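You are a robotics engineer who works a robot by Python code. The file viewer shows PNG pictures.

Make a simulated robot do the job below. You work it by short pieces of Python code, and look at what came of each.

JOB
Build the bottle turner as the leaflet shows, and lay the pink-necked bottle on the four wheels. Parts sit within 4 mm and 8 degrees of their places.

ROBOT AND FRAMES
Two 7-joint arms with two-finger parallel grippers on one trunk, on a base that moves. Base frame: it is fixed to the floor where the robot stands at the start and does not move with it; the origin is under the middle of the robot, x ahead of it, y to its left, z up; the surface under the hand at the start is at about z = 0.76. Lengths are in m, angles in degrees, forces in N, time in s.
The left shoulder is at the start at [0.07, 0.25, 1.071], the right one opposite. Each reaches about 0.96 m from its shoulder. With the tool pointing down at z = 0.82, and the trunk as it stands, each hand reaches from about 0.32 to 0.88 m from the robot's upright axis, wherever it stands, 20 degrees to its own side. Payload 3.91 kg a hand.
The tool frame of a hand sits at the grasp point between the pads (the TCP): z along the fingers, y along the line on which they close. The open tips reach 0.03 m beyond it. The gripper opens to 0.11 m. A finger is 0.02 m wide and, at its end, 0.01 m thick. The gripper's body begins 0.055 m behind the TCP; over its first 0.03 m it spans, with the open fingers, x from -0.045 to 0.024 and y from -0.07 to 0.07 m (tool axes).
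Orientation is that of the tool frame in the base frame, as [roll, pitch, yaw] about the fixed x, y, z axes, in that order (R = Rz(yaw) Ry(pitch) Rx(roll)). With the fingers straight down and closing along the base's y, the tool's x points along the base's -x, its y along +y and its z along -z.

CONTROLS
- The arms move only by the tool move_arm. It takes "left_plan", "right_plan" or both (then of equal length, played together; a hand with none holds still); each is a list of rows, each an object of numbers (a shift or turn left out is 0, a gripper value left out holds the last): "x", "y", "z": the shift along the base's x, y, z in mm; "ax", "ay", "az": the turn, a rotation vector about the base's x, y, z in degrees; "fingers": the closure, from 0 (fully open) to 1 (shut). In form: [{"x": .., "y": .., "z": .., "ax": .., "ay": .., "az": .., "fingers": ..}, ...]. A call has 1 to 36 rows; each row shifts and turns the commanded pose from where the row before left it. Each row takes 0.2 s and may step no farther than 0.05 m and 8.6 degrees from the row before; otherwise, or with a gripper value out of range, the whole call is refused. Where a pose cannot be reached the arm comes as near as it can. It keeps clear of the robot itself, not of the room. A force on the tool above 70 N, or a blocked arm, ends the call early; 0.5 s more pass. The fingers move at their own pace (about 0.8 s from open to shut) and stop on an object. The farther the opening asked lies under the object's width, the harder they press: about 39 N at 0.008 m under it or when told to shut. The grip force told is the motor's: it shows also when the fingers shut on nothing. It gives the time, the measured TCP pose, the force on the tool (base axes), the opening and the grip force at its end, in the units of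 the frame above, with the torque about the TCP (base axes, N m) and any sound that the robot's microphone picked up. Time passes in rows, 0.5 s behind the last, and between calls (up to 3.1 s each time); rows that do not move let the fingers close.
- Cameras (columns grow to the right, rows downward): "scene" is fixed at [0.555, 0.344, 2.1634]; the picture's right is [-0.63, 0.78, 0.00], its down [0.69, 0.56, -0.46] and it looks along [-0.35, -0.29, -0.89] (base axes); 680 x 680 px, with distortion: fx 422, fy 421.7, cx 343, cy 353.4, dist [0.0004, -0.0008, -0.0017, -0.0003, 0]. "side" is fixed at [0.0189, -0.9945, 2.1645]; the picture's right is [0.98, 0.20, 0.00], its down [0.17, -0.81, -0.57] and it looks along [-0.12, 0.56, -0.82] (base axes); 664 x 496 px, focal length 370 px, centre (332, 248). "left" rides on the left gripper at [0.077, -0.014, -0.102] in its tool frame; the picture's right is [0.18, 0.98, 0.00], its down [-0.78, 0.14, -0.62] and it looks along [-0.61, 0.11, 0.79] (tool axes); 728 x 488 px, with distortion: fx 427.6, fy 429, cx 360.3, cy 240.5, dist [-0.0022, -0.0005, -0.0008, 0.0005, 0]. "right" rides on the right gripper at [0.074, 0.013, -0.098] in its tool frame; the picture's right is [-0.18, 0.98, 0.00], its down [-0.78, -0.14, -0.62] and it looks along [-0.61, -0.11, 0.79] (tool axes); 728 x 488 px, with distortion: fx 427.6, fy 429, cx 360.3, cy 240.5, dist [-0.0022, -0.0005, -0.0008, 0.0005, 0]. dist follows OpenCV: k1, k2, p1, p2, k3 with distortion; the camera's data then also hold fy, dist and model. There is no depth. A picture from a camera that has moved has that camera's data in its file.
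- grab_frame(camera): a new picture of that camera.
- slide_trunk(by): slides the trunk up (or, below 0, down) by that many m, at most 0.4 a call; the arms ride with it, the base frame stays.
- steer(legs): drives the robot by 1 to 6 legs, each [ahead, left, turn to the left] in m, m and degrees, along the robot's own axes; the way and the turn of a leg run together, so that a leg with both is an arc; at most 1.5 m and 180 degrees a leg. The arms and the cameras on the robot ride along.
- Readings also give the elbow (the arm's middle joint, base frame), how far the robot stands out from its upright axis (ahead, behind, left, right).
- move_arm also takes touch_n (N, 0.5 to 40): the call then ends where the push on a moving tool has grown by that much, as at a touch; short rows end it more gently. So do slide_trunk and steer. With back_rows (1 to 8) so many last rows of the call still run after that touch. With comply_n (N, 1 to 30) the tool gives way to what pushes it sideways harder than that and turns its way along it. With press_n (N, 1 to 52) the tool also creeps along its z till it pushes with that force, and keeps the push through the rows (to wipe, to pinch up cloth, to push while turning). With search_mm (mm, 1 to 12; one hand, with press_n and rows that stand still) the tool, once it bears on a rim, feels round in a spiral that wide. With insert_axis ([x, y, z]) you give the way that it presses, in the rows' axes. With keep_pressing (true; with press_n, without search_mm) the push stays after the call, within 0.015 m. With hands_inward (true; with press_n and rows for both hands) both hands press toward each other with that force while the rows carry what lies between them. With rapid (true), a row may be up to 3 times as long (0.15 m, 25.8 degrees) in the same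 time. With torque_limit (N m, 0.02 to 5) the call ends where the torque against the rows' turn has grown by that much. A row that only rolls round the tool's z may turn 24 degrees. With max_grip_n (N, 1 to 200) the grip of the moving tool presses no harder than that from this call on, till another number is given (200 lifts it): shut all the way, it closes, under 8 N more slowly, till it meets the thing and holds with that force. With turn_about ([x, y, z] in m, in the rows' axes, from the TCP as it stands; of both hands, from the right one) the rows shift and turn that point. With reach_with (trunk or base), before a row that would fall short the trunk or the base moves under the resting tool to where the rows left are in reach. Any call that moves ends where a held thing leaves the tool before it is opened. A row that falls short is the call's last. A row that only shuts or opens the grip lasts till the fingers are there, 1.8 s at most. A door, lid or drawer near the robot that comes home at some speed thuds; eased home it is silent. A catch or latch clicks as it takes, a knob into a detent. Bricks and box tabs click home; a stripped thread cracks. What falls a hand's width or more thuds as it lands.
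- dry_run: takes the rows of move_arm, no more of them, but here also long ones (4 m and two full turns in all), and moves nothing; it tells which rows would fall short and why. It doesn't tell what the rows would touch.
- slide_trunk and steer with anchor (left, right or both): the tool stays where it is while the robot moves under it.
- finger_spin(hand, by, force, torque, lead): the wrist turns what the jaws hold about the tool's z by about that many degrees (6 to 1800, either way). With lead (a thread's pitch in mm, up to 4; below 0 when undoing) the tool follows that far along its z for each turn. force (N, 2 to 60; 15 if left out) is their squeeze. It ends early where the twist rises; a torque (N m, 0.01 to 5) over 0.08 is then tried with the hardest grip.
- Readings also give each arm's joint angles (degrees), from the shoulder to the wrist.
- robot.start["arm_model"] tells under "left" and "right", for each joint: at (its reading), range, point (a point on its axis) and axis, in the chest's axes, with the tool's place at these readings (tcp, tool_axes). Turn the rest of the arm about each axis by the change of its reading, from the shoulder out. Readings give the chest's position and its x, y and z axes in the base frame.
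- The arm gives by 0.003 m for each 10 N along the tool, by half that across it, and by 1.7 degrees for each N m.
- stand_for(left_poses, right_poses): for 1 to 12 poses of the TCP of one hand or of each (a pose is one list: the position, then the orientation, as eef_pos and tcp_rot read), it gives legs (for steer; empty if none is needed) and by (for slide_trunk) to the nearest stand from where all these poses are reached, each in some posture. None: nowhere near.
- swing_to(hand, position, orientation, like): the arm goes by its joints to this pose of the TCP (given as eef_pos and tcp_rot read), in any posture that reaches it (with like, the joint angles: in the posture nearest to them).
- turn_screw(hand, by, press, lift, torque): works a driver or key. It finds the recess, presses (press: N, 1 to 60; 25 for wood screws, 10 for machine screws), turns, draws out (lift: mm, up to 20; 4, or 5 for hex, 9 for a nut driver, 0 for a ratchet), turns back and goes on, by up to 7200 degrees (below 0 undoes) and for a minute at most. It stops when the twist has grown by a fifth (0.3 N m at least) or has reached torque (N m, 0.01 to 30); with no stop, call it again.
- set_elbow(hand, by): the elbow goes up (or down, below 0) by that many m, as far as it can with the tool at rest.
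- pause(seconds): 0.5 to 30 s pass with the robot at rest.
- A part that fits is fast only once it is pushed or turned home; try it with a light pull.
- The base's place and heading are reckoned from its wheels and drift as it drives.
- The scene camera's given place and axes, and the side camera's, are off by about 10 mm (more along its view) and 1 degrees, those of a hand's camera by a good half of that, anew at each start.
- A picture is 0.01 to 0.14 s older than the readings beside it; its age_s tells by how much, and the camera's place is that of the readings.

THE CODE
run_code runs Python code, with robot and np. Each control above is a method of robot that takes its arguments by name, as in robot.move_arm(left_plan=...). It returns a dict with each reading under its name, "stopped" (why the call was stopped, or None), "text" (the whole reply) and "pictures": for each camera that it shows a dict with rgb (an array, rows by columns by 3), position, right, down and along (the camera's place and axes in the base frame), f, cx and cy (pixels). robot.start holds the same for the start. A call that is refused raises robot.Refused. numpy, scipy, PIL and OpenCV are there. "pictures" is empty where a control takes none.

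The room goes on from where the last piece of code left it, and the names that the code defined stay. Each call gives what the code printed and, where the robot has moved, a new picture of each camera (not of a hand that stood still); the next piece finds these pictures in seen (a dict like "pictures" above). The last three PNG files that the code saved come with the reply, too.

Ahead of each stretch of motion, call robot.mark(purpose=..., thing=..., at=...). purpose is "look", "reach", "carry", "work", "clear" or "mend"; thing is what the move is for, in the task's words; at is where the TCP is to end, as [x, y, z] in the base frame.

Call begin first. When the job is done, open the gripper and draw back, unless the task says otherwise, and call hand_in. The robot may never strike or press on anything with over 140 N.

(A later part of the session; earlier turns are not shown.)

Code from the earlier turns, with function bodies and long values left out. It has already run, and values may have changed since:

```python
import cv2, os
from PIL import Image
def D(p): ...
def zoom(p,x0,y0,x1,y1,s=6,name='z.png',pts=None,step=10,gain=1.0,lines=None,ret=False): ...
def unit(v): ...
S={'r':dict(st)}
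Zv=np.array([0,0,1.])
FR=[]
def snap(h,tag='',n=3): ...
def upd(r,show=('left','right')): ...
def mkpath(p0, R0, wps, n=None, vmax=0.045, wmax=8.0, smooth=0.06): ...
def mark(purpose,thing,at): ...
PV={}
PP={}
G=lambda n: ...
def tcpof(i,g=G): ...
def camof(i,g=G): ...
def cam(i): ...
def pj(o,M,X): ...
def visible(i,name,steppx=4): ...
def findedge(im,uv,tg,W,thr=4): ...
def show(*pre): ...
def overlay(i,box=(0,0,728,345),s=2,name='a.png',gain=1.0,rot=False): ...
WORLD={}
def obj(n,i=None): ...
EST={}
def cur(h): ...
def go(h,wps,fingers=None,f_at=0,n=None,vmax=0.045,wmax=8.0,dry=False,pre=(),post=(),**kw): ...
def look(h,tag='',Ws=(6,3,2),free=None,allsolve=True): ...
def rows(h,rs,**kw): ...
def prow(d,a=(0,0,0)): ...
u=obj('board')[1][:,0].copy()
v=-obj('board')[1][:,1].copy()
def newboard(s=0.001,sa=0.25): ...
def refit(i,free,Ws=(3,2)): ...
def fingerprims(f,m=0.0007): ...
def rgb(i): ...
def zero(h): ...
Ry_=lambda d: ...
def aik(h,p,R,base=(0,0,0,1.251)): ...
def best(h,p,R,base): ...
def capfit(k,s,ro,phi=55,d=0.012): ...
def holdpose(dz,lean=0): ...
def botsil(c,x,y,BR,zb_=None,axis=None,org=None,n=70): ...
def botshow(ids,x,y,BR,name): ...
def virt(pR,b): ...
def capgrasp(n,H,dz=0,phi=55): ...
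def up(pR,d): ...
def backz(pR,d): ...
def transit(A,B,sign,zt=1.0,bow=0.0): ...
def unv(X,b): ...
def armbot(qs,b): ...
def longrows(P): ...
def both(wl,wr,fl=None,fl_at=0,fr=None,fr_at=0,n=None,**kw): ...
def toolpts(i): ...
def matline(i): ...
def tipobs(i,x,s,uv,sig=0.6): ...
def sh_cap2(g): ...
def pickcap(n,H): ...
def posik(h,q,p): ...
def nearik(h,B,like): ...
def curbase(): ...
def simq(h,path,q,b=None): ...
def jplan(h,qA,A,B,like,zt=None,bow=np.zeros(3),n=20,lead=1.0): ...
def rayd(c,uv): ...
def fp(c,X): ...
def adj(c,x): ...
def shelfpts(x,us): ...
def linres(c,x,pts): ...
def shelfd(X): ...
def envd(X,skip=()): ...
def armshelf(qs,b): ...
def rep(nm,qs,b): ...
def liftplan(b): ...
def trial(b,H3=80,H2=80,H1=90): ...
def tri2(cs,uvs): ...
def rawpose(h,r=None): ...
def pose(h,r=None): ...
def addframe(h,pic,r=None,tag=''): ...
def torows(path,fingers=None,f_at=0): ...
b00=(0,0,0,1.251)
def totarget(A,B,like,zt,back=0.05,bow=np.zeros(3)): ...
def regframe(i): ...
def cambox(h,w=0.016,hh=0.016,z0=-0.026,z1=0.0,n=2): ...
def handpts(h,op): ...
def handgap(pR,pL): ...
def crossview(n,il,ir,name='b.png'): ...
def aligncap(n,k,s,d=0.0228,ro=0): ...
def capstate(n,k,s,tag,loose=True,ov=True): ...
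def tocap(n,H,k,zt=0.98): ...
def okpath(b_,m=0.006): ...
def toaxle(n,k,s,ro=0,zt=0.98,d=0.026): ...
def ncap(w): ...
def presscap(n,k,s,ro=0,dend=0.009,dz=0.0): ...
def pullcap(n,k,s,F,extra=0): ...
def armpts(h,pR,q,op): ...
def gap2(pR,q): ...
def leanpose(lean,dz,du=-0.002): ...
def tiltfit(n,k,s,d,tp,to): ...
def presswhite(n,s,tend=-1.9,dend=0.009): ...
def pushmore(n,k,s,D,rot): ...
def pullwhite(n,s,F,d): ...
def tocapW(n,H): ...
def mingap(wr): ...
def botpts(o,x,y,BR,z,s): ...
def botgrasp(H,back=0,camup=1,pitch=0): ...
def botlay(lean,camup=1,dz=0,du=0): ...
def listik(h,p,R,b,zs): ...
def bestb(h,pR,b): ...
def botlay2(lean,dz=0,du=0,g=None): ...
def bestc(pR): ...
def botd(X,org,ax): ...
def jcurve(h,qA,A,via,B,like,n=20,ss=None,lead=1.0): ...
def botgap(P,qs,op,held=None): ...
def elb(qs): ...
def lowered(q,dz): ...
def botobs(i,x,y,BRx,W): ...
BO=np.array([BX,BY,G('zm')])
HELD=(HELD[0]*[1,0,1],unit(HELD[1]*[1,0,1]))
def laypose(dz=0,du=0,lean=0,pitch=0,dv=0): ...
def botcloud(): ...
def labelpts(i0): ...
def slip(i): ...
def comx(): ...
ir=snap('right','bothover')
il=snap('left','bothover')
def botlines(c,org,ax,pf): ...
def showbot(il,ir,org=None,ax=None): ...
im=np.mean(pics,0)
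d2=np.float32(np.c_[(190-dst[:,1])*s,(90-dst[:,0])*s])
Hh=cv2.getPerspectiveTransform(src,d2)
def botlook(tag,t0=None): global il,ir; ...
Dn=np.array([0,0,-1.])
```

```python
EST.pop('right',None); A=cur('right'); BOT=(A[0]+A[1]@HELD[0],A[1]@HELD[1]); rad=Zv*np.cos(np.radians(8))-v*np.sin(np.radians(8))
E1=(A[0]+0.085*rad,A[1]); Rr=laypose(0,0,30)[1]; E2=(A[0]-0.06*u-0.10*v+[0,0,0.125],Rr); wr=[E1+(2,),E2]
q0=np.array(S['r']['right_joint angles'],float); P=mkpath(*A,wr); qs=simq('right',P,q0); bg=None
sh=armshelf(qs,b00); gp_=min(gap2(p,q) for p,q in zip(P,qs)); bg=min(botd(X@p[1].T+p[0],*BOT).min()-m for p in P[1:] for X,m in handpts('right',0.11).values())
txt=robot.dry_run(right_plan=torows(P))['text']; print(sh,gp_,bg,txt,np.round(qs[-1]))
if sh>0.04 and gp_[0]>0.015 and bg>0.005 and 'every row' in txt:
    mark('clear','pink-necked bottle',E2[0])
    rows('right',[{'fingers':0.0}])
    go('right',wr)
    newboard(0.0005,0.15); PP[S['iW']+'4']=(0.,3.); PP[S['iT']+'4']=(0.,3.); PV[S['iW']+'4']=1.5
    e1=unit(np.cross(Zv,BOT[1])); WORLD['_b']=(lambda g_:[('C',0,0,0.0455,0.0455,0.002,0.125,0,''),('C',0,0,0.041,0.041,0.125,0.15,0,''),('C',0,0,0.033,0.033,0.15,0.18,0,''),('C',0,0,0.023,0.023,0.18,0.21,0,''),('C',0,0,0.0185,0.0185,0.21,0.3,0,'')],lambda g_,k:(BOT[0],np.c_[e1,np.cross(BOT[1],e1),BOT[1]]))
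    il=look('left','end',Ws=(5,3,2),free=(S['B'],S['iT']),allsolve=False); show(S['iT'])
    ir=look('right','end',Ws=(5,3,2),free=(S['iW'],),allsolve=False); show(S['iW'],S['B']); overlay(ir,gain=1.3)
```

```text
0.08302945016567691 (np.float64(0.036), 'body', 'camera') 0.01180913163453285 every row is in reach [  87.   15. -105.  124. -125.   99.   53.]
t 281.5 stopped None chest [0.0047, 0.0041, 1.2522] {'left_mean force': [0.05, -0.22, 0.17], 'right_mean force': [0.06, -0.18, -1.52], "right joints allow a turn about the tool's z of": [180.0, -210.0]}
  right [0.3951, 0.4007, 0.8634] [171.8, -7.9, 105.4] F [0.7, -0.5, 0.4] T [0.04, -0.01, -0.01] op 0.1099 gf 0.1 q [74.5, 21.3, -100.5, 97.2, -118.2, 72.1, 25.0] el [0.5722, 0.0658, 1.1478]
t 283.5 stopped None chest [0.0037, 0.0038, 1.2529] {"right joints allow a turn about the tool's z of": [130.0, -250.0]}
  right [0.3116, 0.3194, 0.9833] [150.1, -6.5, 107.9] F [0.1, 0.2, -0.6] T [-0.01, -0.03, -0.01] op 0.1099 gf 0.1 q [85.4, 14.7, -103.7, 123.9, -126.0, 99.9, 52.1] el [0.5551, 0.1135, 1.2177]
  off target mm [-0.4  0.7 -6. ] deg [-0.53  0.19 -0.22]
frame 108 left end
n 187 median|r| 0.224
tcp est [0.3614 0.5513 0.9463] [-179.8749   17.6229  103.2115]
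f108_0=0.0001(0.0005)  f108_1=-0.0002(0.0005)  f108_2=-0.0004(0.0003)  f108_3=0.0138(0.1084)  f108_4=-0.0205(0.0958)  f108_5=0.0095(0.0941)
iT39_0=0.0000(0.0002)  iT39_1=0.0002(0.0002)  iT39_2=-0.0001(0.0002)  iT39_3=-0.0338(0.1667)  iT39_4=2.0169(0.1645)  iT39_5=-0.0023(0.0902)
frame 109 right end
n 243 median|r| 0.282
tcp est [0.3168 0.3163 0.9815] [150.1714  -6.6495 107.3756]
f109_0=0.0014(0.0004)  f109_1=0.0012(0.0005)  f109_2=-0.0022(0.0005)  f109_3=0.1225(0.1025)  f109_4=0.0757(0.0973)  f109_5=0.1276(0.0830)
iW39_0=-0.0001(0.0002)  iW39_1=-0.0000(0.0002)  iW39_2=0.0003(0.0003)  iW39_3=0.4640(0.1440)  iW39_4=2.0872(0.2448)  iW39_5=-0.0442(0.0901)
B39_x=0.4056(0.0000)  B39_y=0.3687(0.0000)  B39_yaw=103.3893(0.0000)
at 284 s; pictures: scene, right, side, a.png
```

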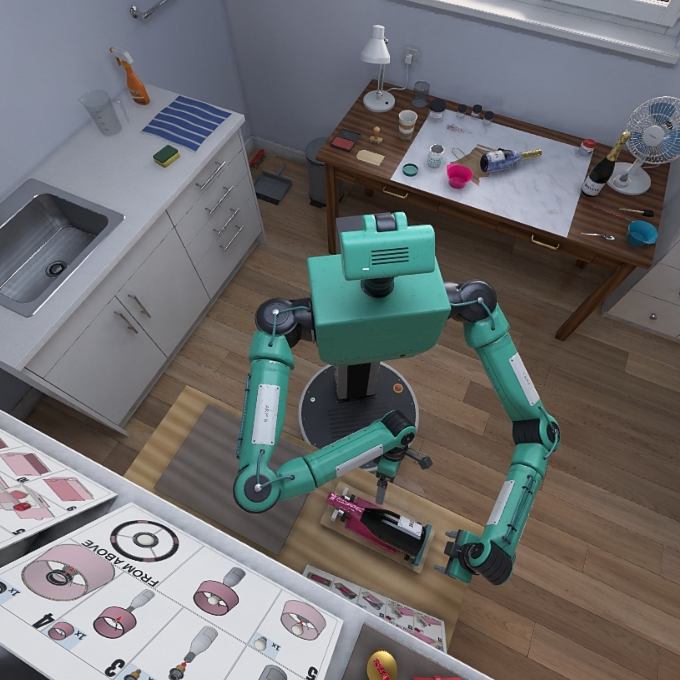

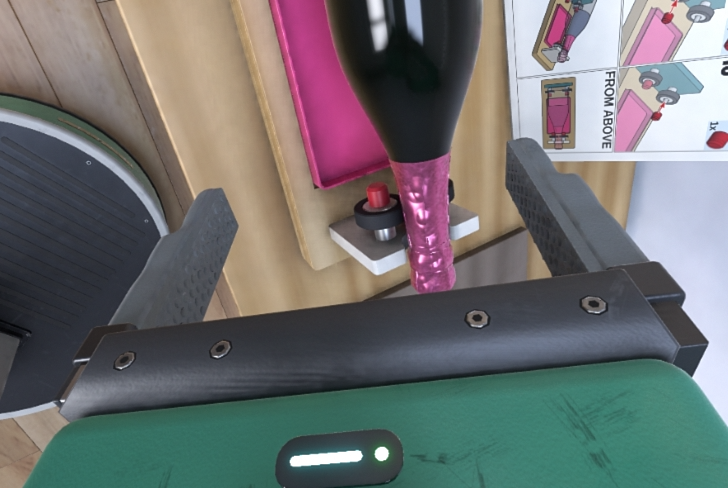

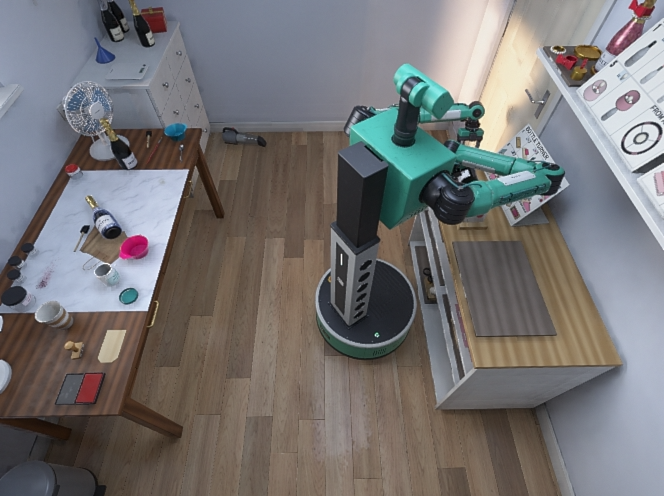

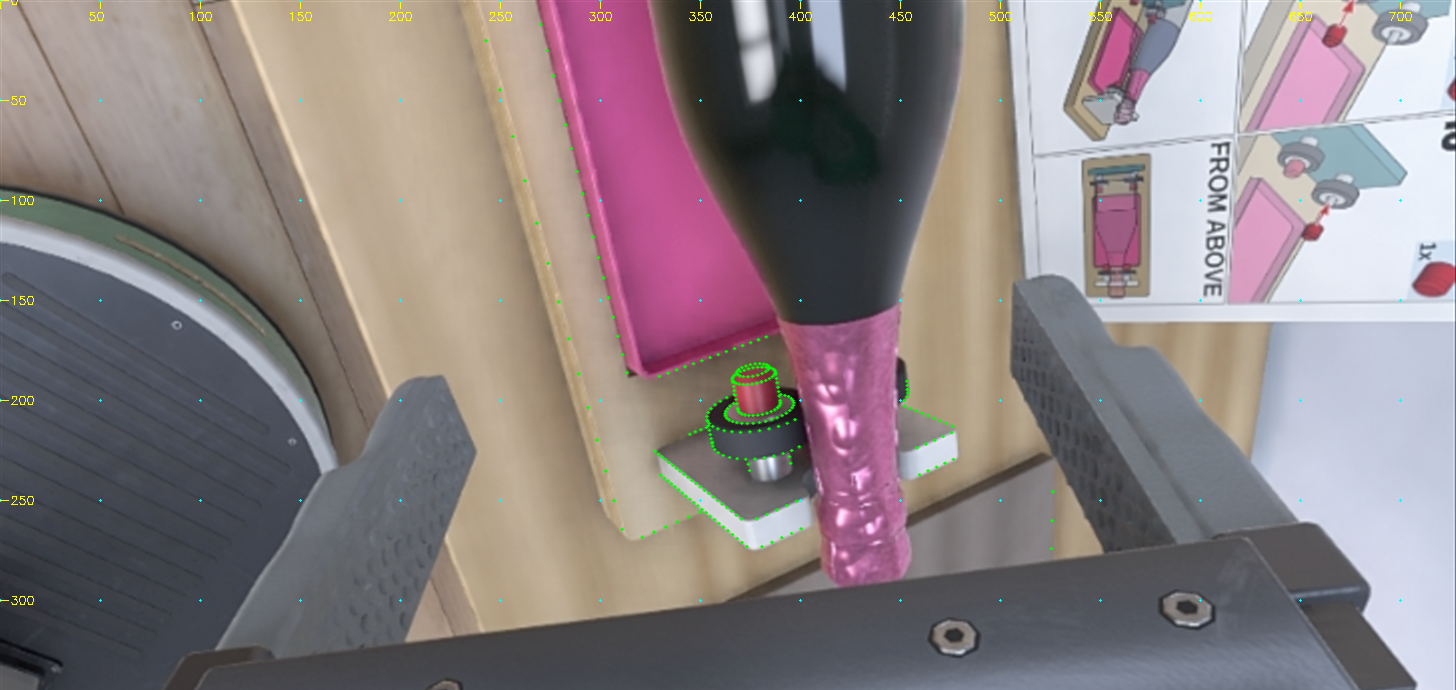

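```python
def tealnow(tag):
    global il
    newboard(0.0003,0.1); PP[S['iT']+'4']=(0.,3.); PP[S['iW']+'4']=(0.,3.)
    il=snap('left',tag); regframe(il); FR[il]['skip']=('tray','white','w1','w3','c1','c2','w2','w4','c3','c4'); refit(il,(S['iT'],S['B']),Ws=(4,3,2)); print(S['r']['clock'],'teal tilt',round(G(S['iT']+'4'),2))
tealnow('e2')
upd(robot.pause(seconds=5),())
tealnow('e3')
ir=look('right','end3',Ws=(4,3,2),free=(S['iW'],),allsolve=False); show(S['iW'])
tb,Rb=obj('board'); NOM=(tb+Rb@[G('sT')-G('pt')/2,0,0.0838],-Rb[:,0])
o,M=camof(ir); pts=np.vstack(botlines(cam(ir),*NOM,lambda X:pj(o,M,X))); zoom(FR[ir],290,0,520,310,4,'a.png',pts=pts,step=40,gain=1.4)
o,M=camof(il); pts=np.vstack(botlines(cam(il),*NOM,lambda X:pj(o,M,X))+[visible(il,'teal',6)[1]]); zoom(FR[il],200,0,520,310,4,'b.png',pts=pts,step=40,gain=1.6)
```

```text
frame 110 left e2
283.5 teal tilt 2.02
t 288.5 stopped None chest [0.0041, 0.0036, 1.2529] {'left_mean force': [-0.03, 0.01, 0.06], 'right_mean force': [0.05, 0.05, 0.0]}
frame 111 left e3
288.5 teal tilt 2.05
frame 112 right end3
n 240 median|r| 0.292
tcp est [0.3172 0.3147 0.982 ] [150.1441  -6.5336 107.1424]
f112_0=0.0010(0.0004)  f112_1=0.0002(0.0005)  f112_2=-0.0013(0.0005)  f112_3=0.0928(0.1021)  f112_4=-0.0363(0.0951)  f112_5=-0.0537(0.0818)
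iW41_0=-0.0001(0.0002)  iW41_1=-0.0003(0.0002)  iW41_2=0.0003(0.0003)  iW41_3=0.3471(0.1392)  iW41_4=2.2725(0.2393)  iW41_5=0.0242(0.0899)
at 288 s; pictures: scene, side, a.png, b.png
```

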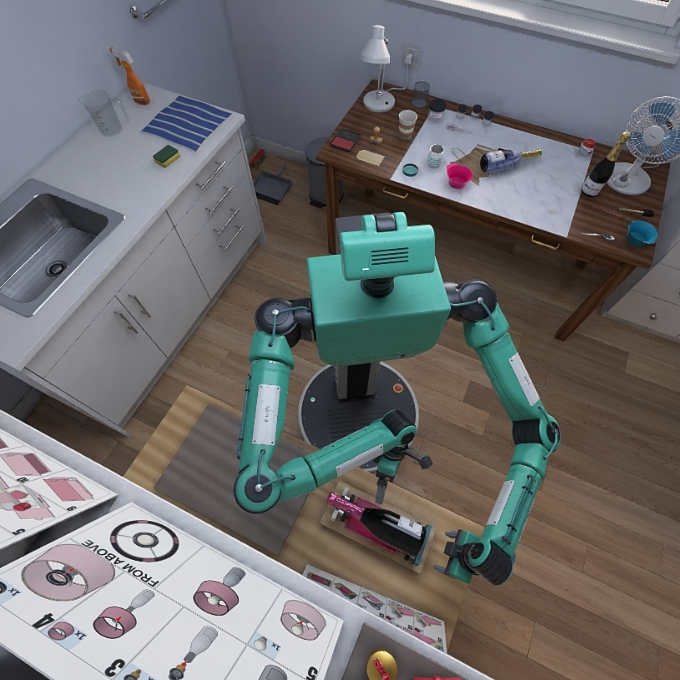

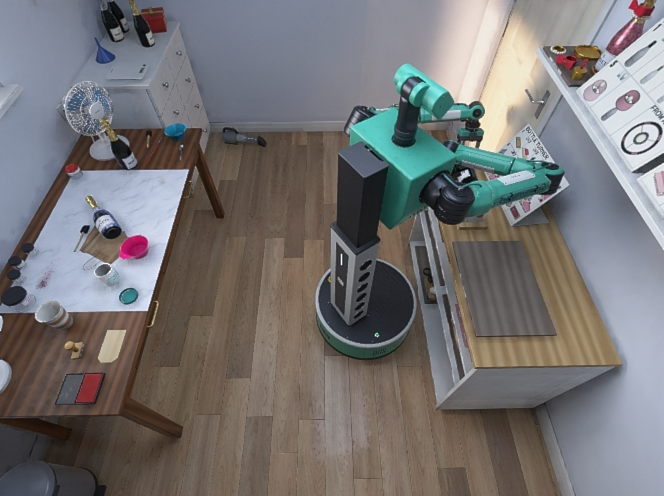

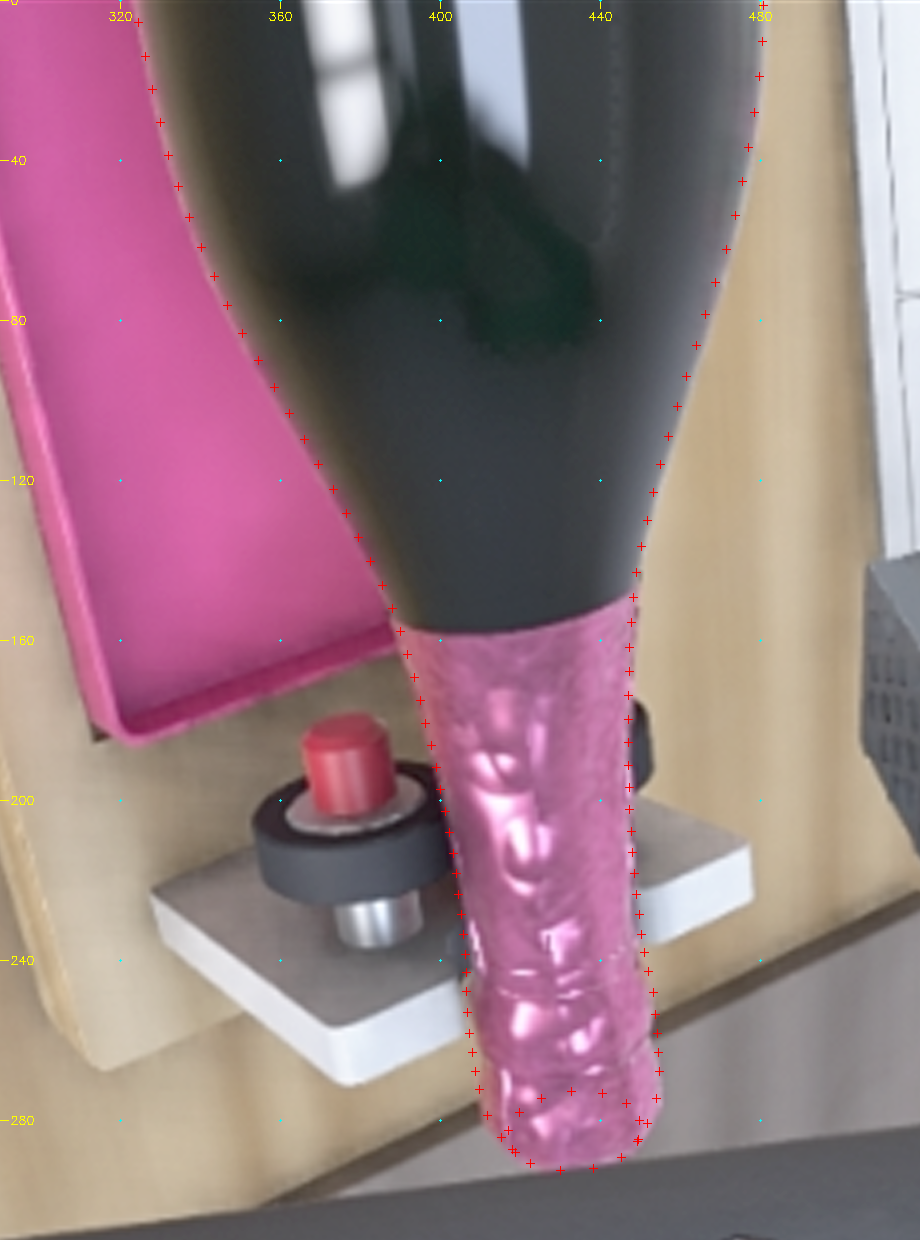

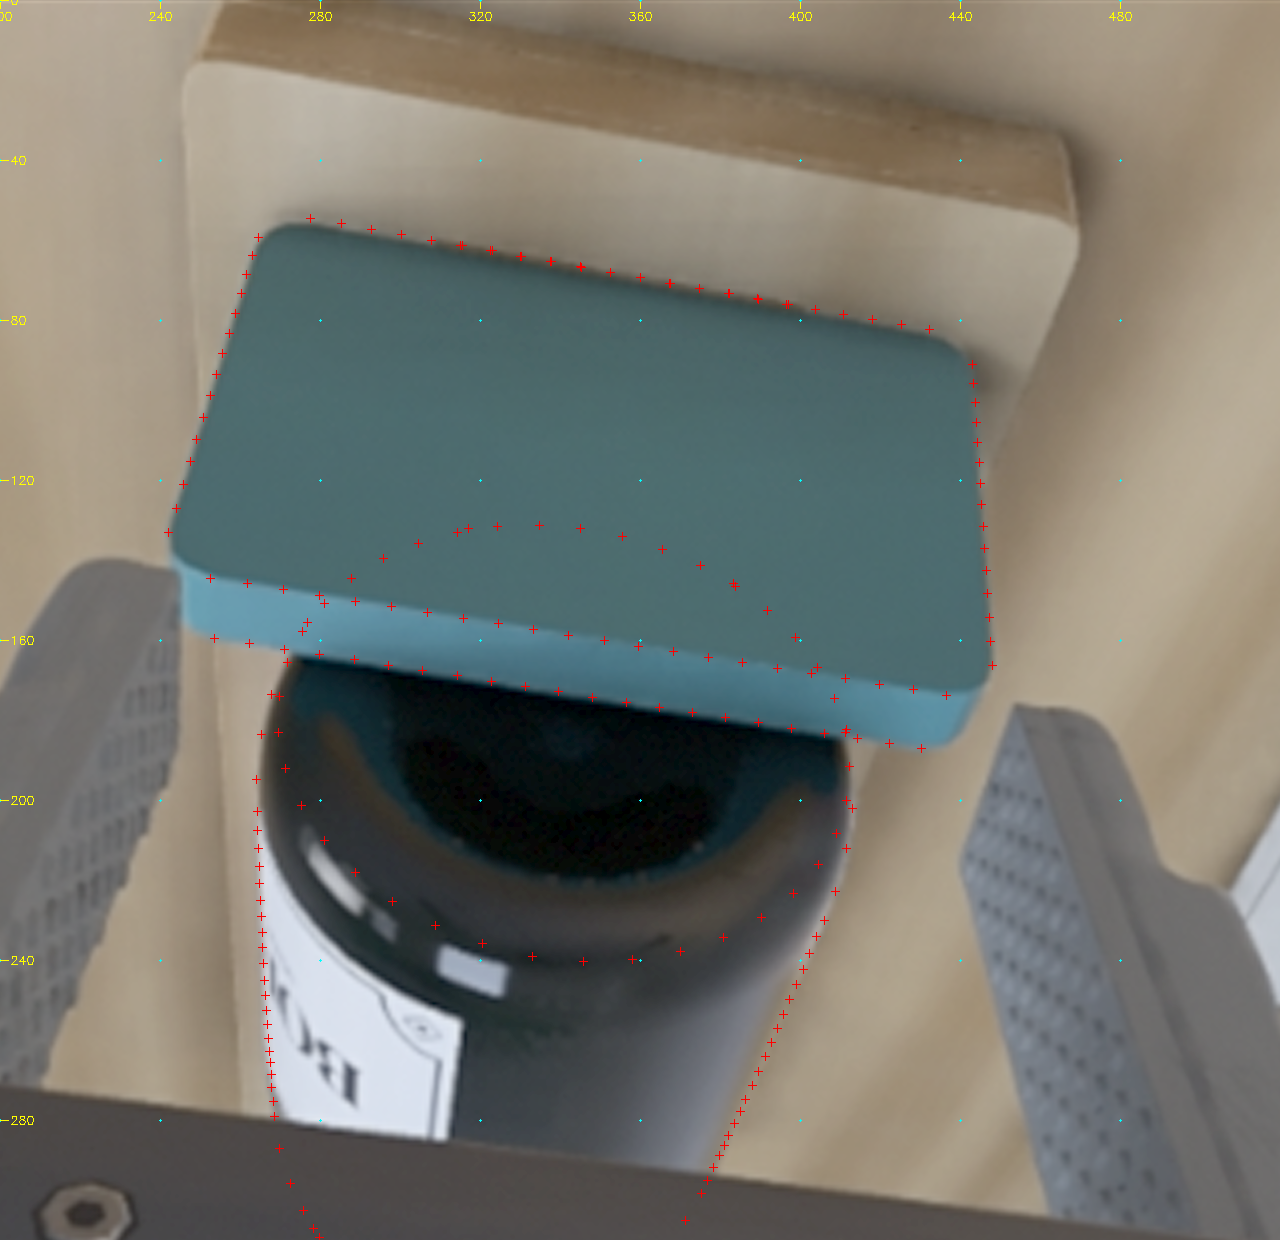

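```python
def foilfit(i,org,ax,z0=0.18):
    o,M=camof(i); e1=unit((o-org)-ax*(ax@(o-org))); e2=np.cross(ax,e1); th=np.radians(np.linspace(-50,50,15)); z=z0
    ring=lambda z,t:pj(o,M,org+z*ax+0.0217*(np.cos(t)[:,None]*e1+np.sin(t)[:,None]*e2))
    for W in(9,4,2):
        uv=ring(z,th); tg=ring(z,th+0.01)-uv; tg/=np.linalg.norm(tg,axis=1,keepdims=True); k,pt,nr,w=findedge(FR[i]['im'],uv,tg,W,6)
        J=((ring(z+0.001,th)-uv)*nr).sum(1); z+=0.001*np.median((((pt-uv)*nr).sum(1)/J)[k])
    return z
zf=[foilfit(i,BO,Zv) for i in(1,62,3)]; zl=[foilfit(i,*NOM,0.182) for i in(109,112)]; print(np.round(zf,4),np.round(zl,4),'bottle off the upright plate face mm',(np.mean(zl)-np.mean(zf[:2]))*1e3)
Hi=np.linalg.inv(Hh); c4=cv2.perspectiveTransform(np.float32([[[108,80],[1405,76],[1318,655],[101,633]]]),Hi)[0]
H2=cv2.getPerspectiveTransform(np.float32(c4),d2); o=np.clip(cv2.warpPerspective(im,H2,(1560,720),flags=cv2.INTER_LANCZOS4),0,255).astype(np.uint8)
for uu in(135.8,130.05,-131.7,80,-90,130.05-np.mean(zf[:2])*1e3,130.05-297): c=int((190-uu)*4); cv2.line(o,(c,340),(c,380),(0,255,0),1)
c=int((190-130.05+np.mean(zl)*1e3)*4); cv2.line(o,(c,385),(c,420),(255,255,0),1)
Image.fromarray(o).save('a.png')
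print(G('board'+'x') if 'boardx' in PV else [ (k,PV[k]) for k in PV if k.startswith('B0')], obj('board')[0])
zoom(snap('scene',n=4),300,450,480,600,7,'b.png',step=500,gain=1.3)
```

```text
[0.184  0.1824 0.1837] [0.1858 0.1856] bottle off the upright plate face mm 2.4666025534668123
[('B0x', np.float64(0.4092291926621292)), ('B0y', np.float64(0.35280476732202704)), ('B0yaw', np.float64(103.23953231058071))] [0.4056 0.3688 0.786 ]
at 288 s; pictures: a.png, b.png
```

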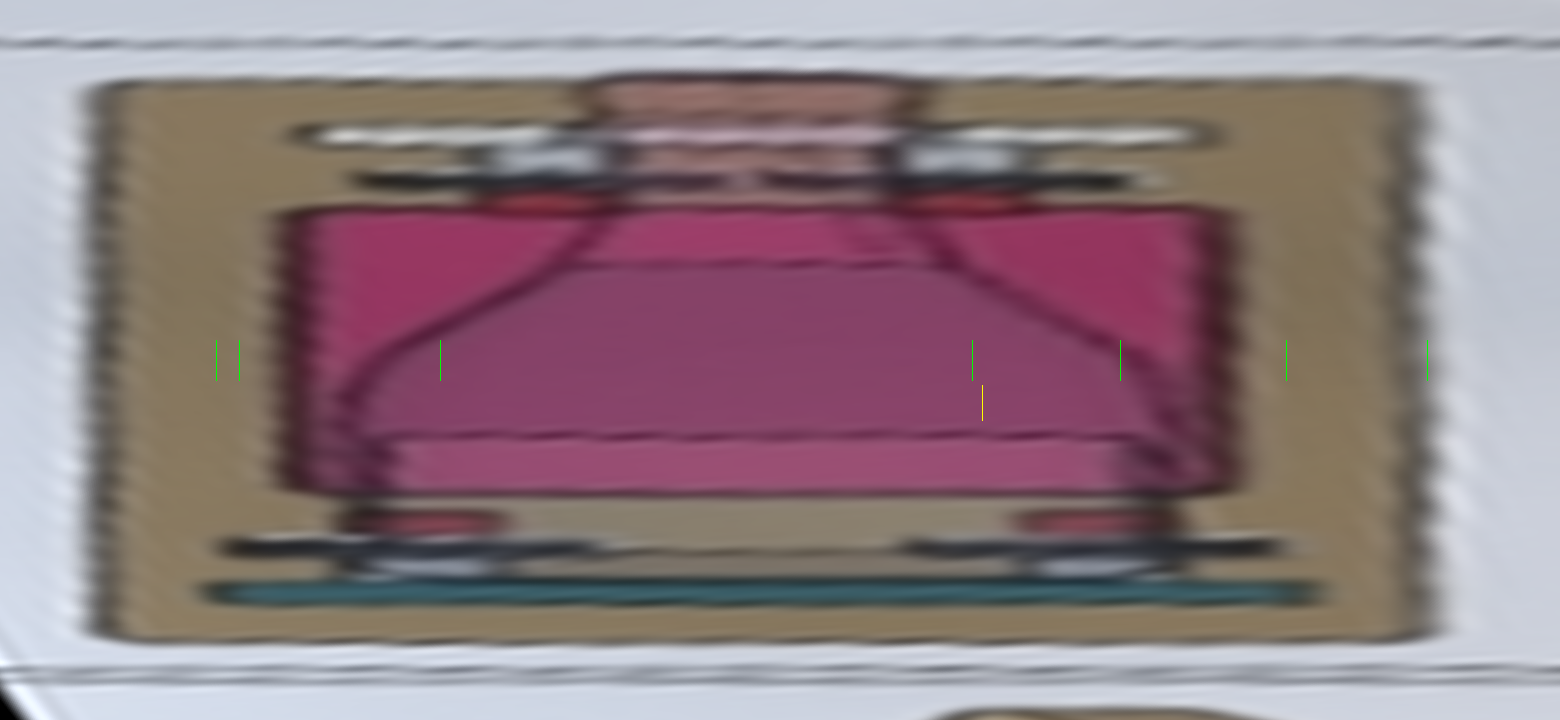

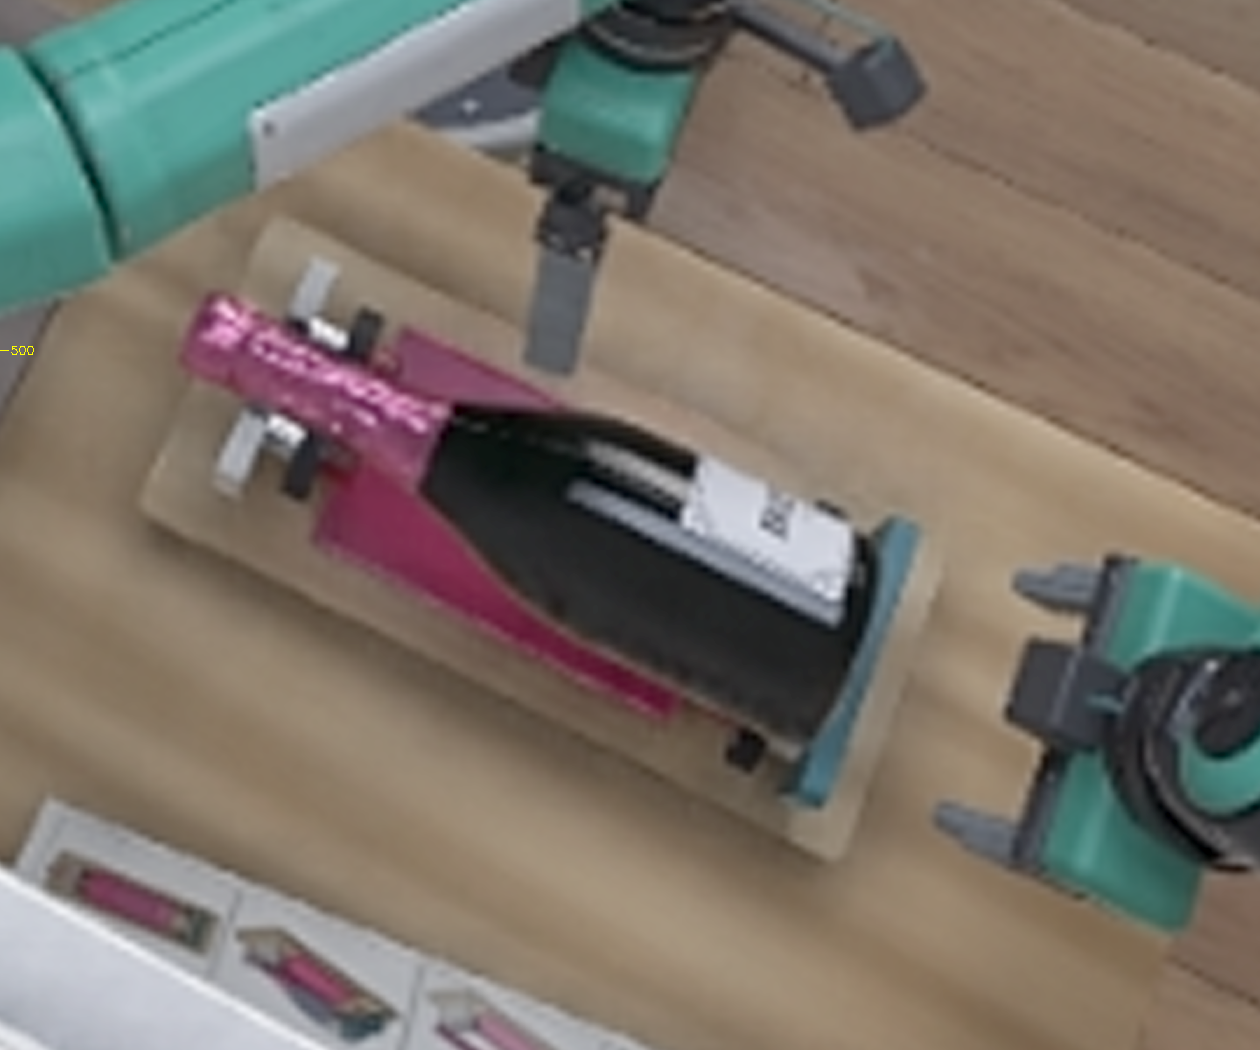

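```python
L0=cur('left'); LE=(L0[0]+0.05*u-0.06*v+[0,0,0.05],L0[1]); txt=robot.dry_run(left_plan=torows(mkpath(*L0,[LE])))['text']; print(txt)
if 'every row' in txt:
    mark('clear','bottle turner',LE[0]); go('left',[LE],fingers=0.0)
    tealnow('final'); overlay(il,gain=1.3)
```

```text
every row is in reach
t 290.3 stopped None chest [0.0037, 0.0038, 1.253] {"left joints allow a turn about the tool's z of": [90.0, -250.0]}
  left [0.2866, 0.5893, 0.9968] [-179.8, 17.8, 104.0] F [0.1, -0.9, 0.5] T [0.0, -0.03, -0.01] op 0.1095 gf 0.1 q [60.1, 33.6, -53.8, 86.3, 81.2, -102.2, -78.1] el [-0.0846, 0.5828, 1.0907]
  off target mm [ 2.3 -1.   0.5] deg [-0.21  0.04  0.03]
frame 113 left final
290.3 teal tilt 1.85
at 290 s; pictures: scene, left, side, a.png
```

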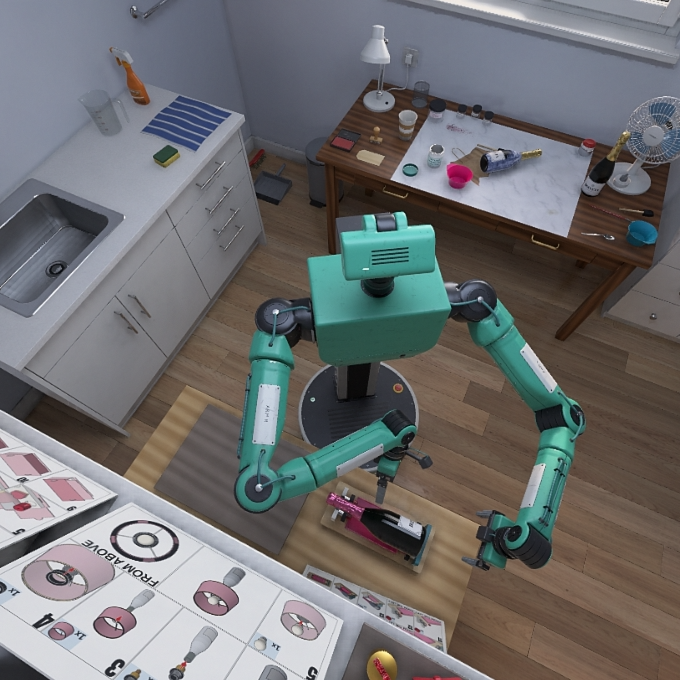

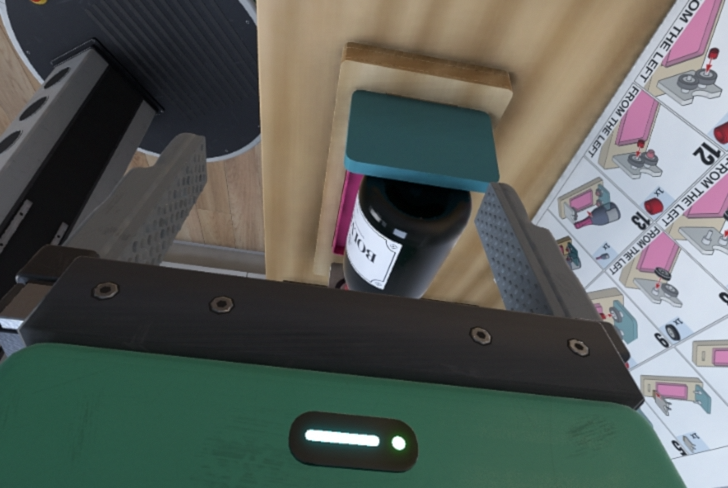

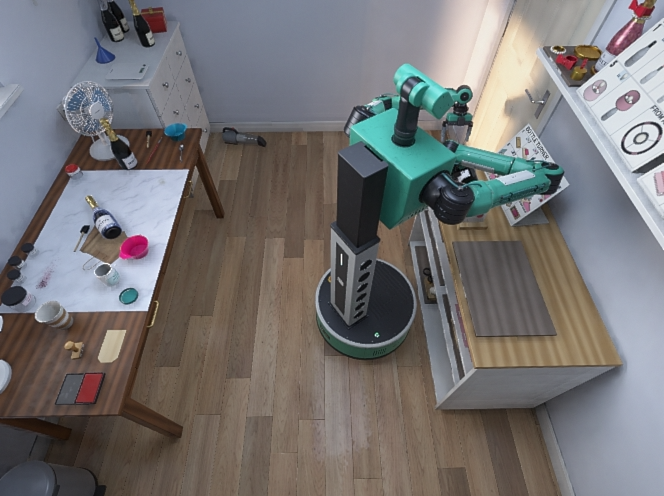

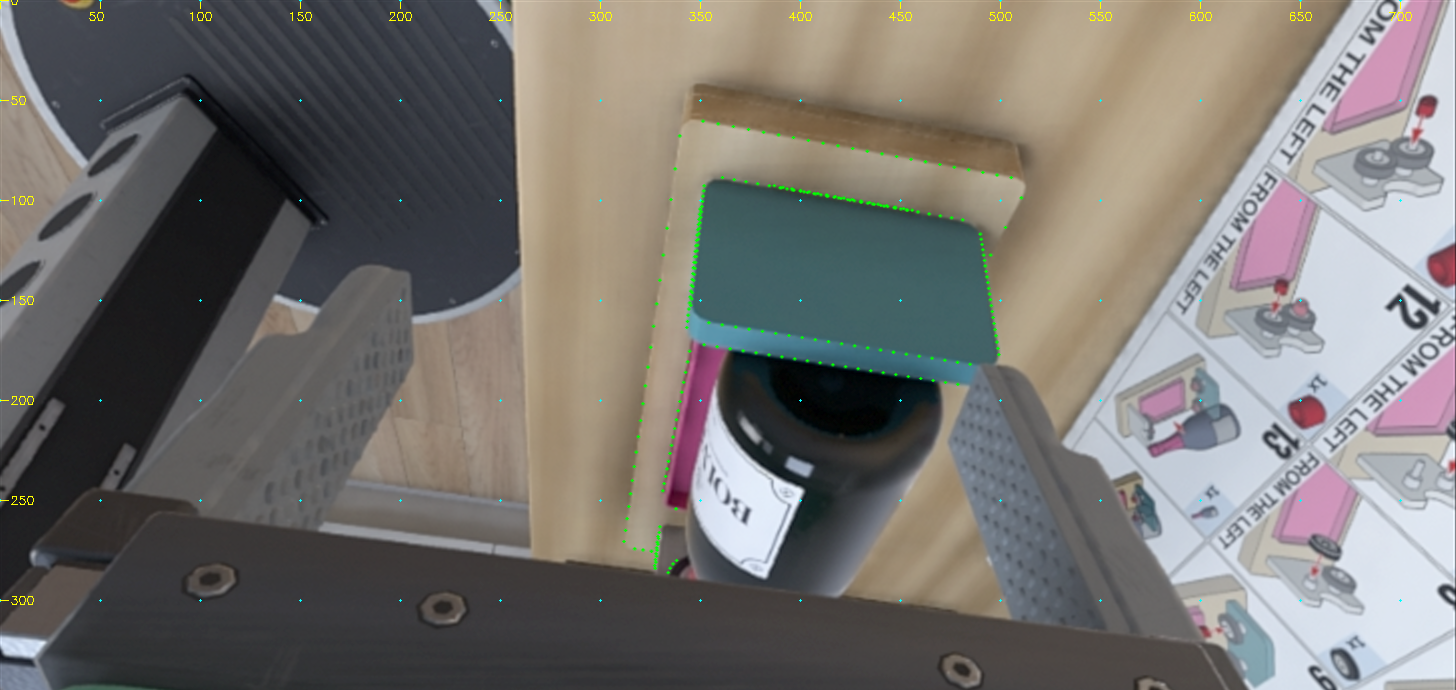

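Request:
hand_in()

```text
Handed in.
```

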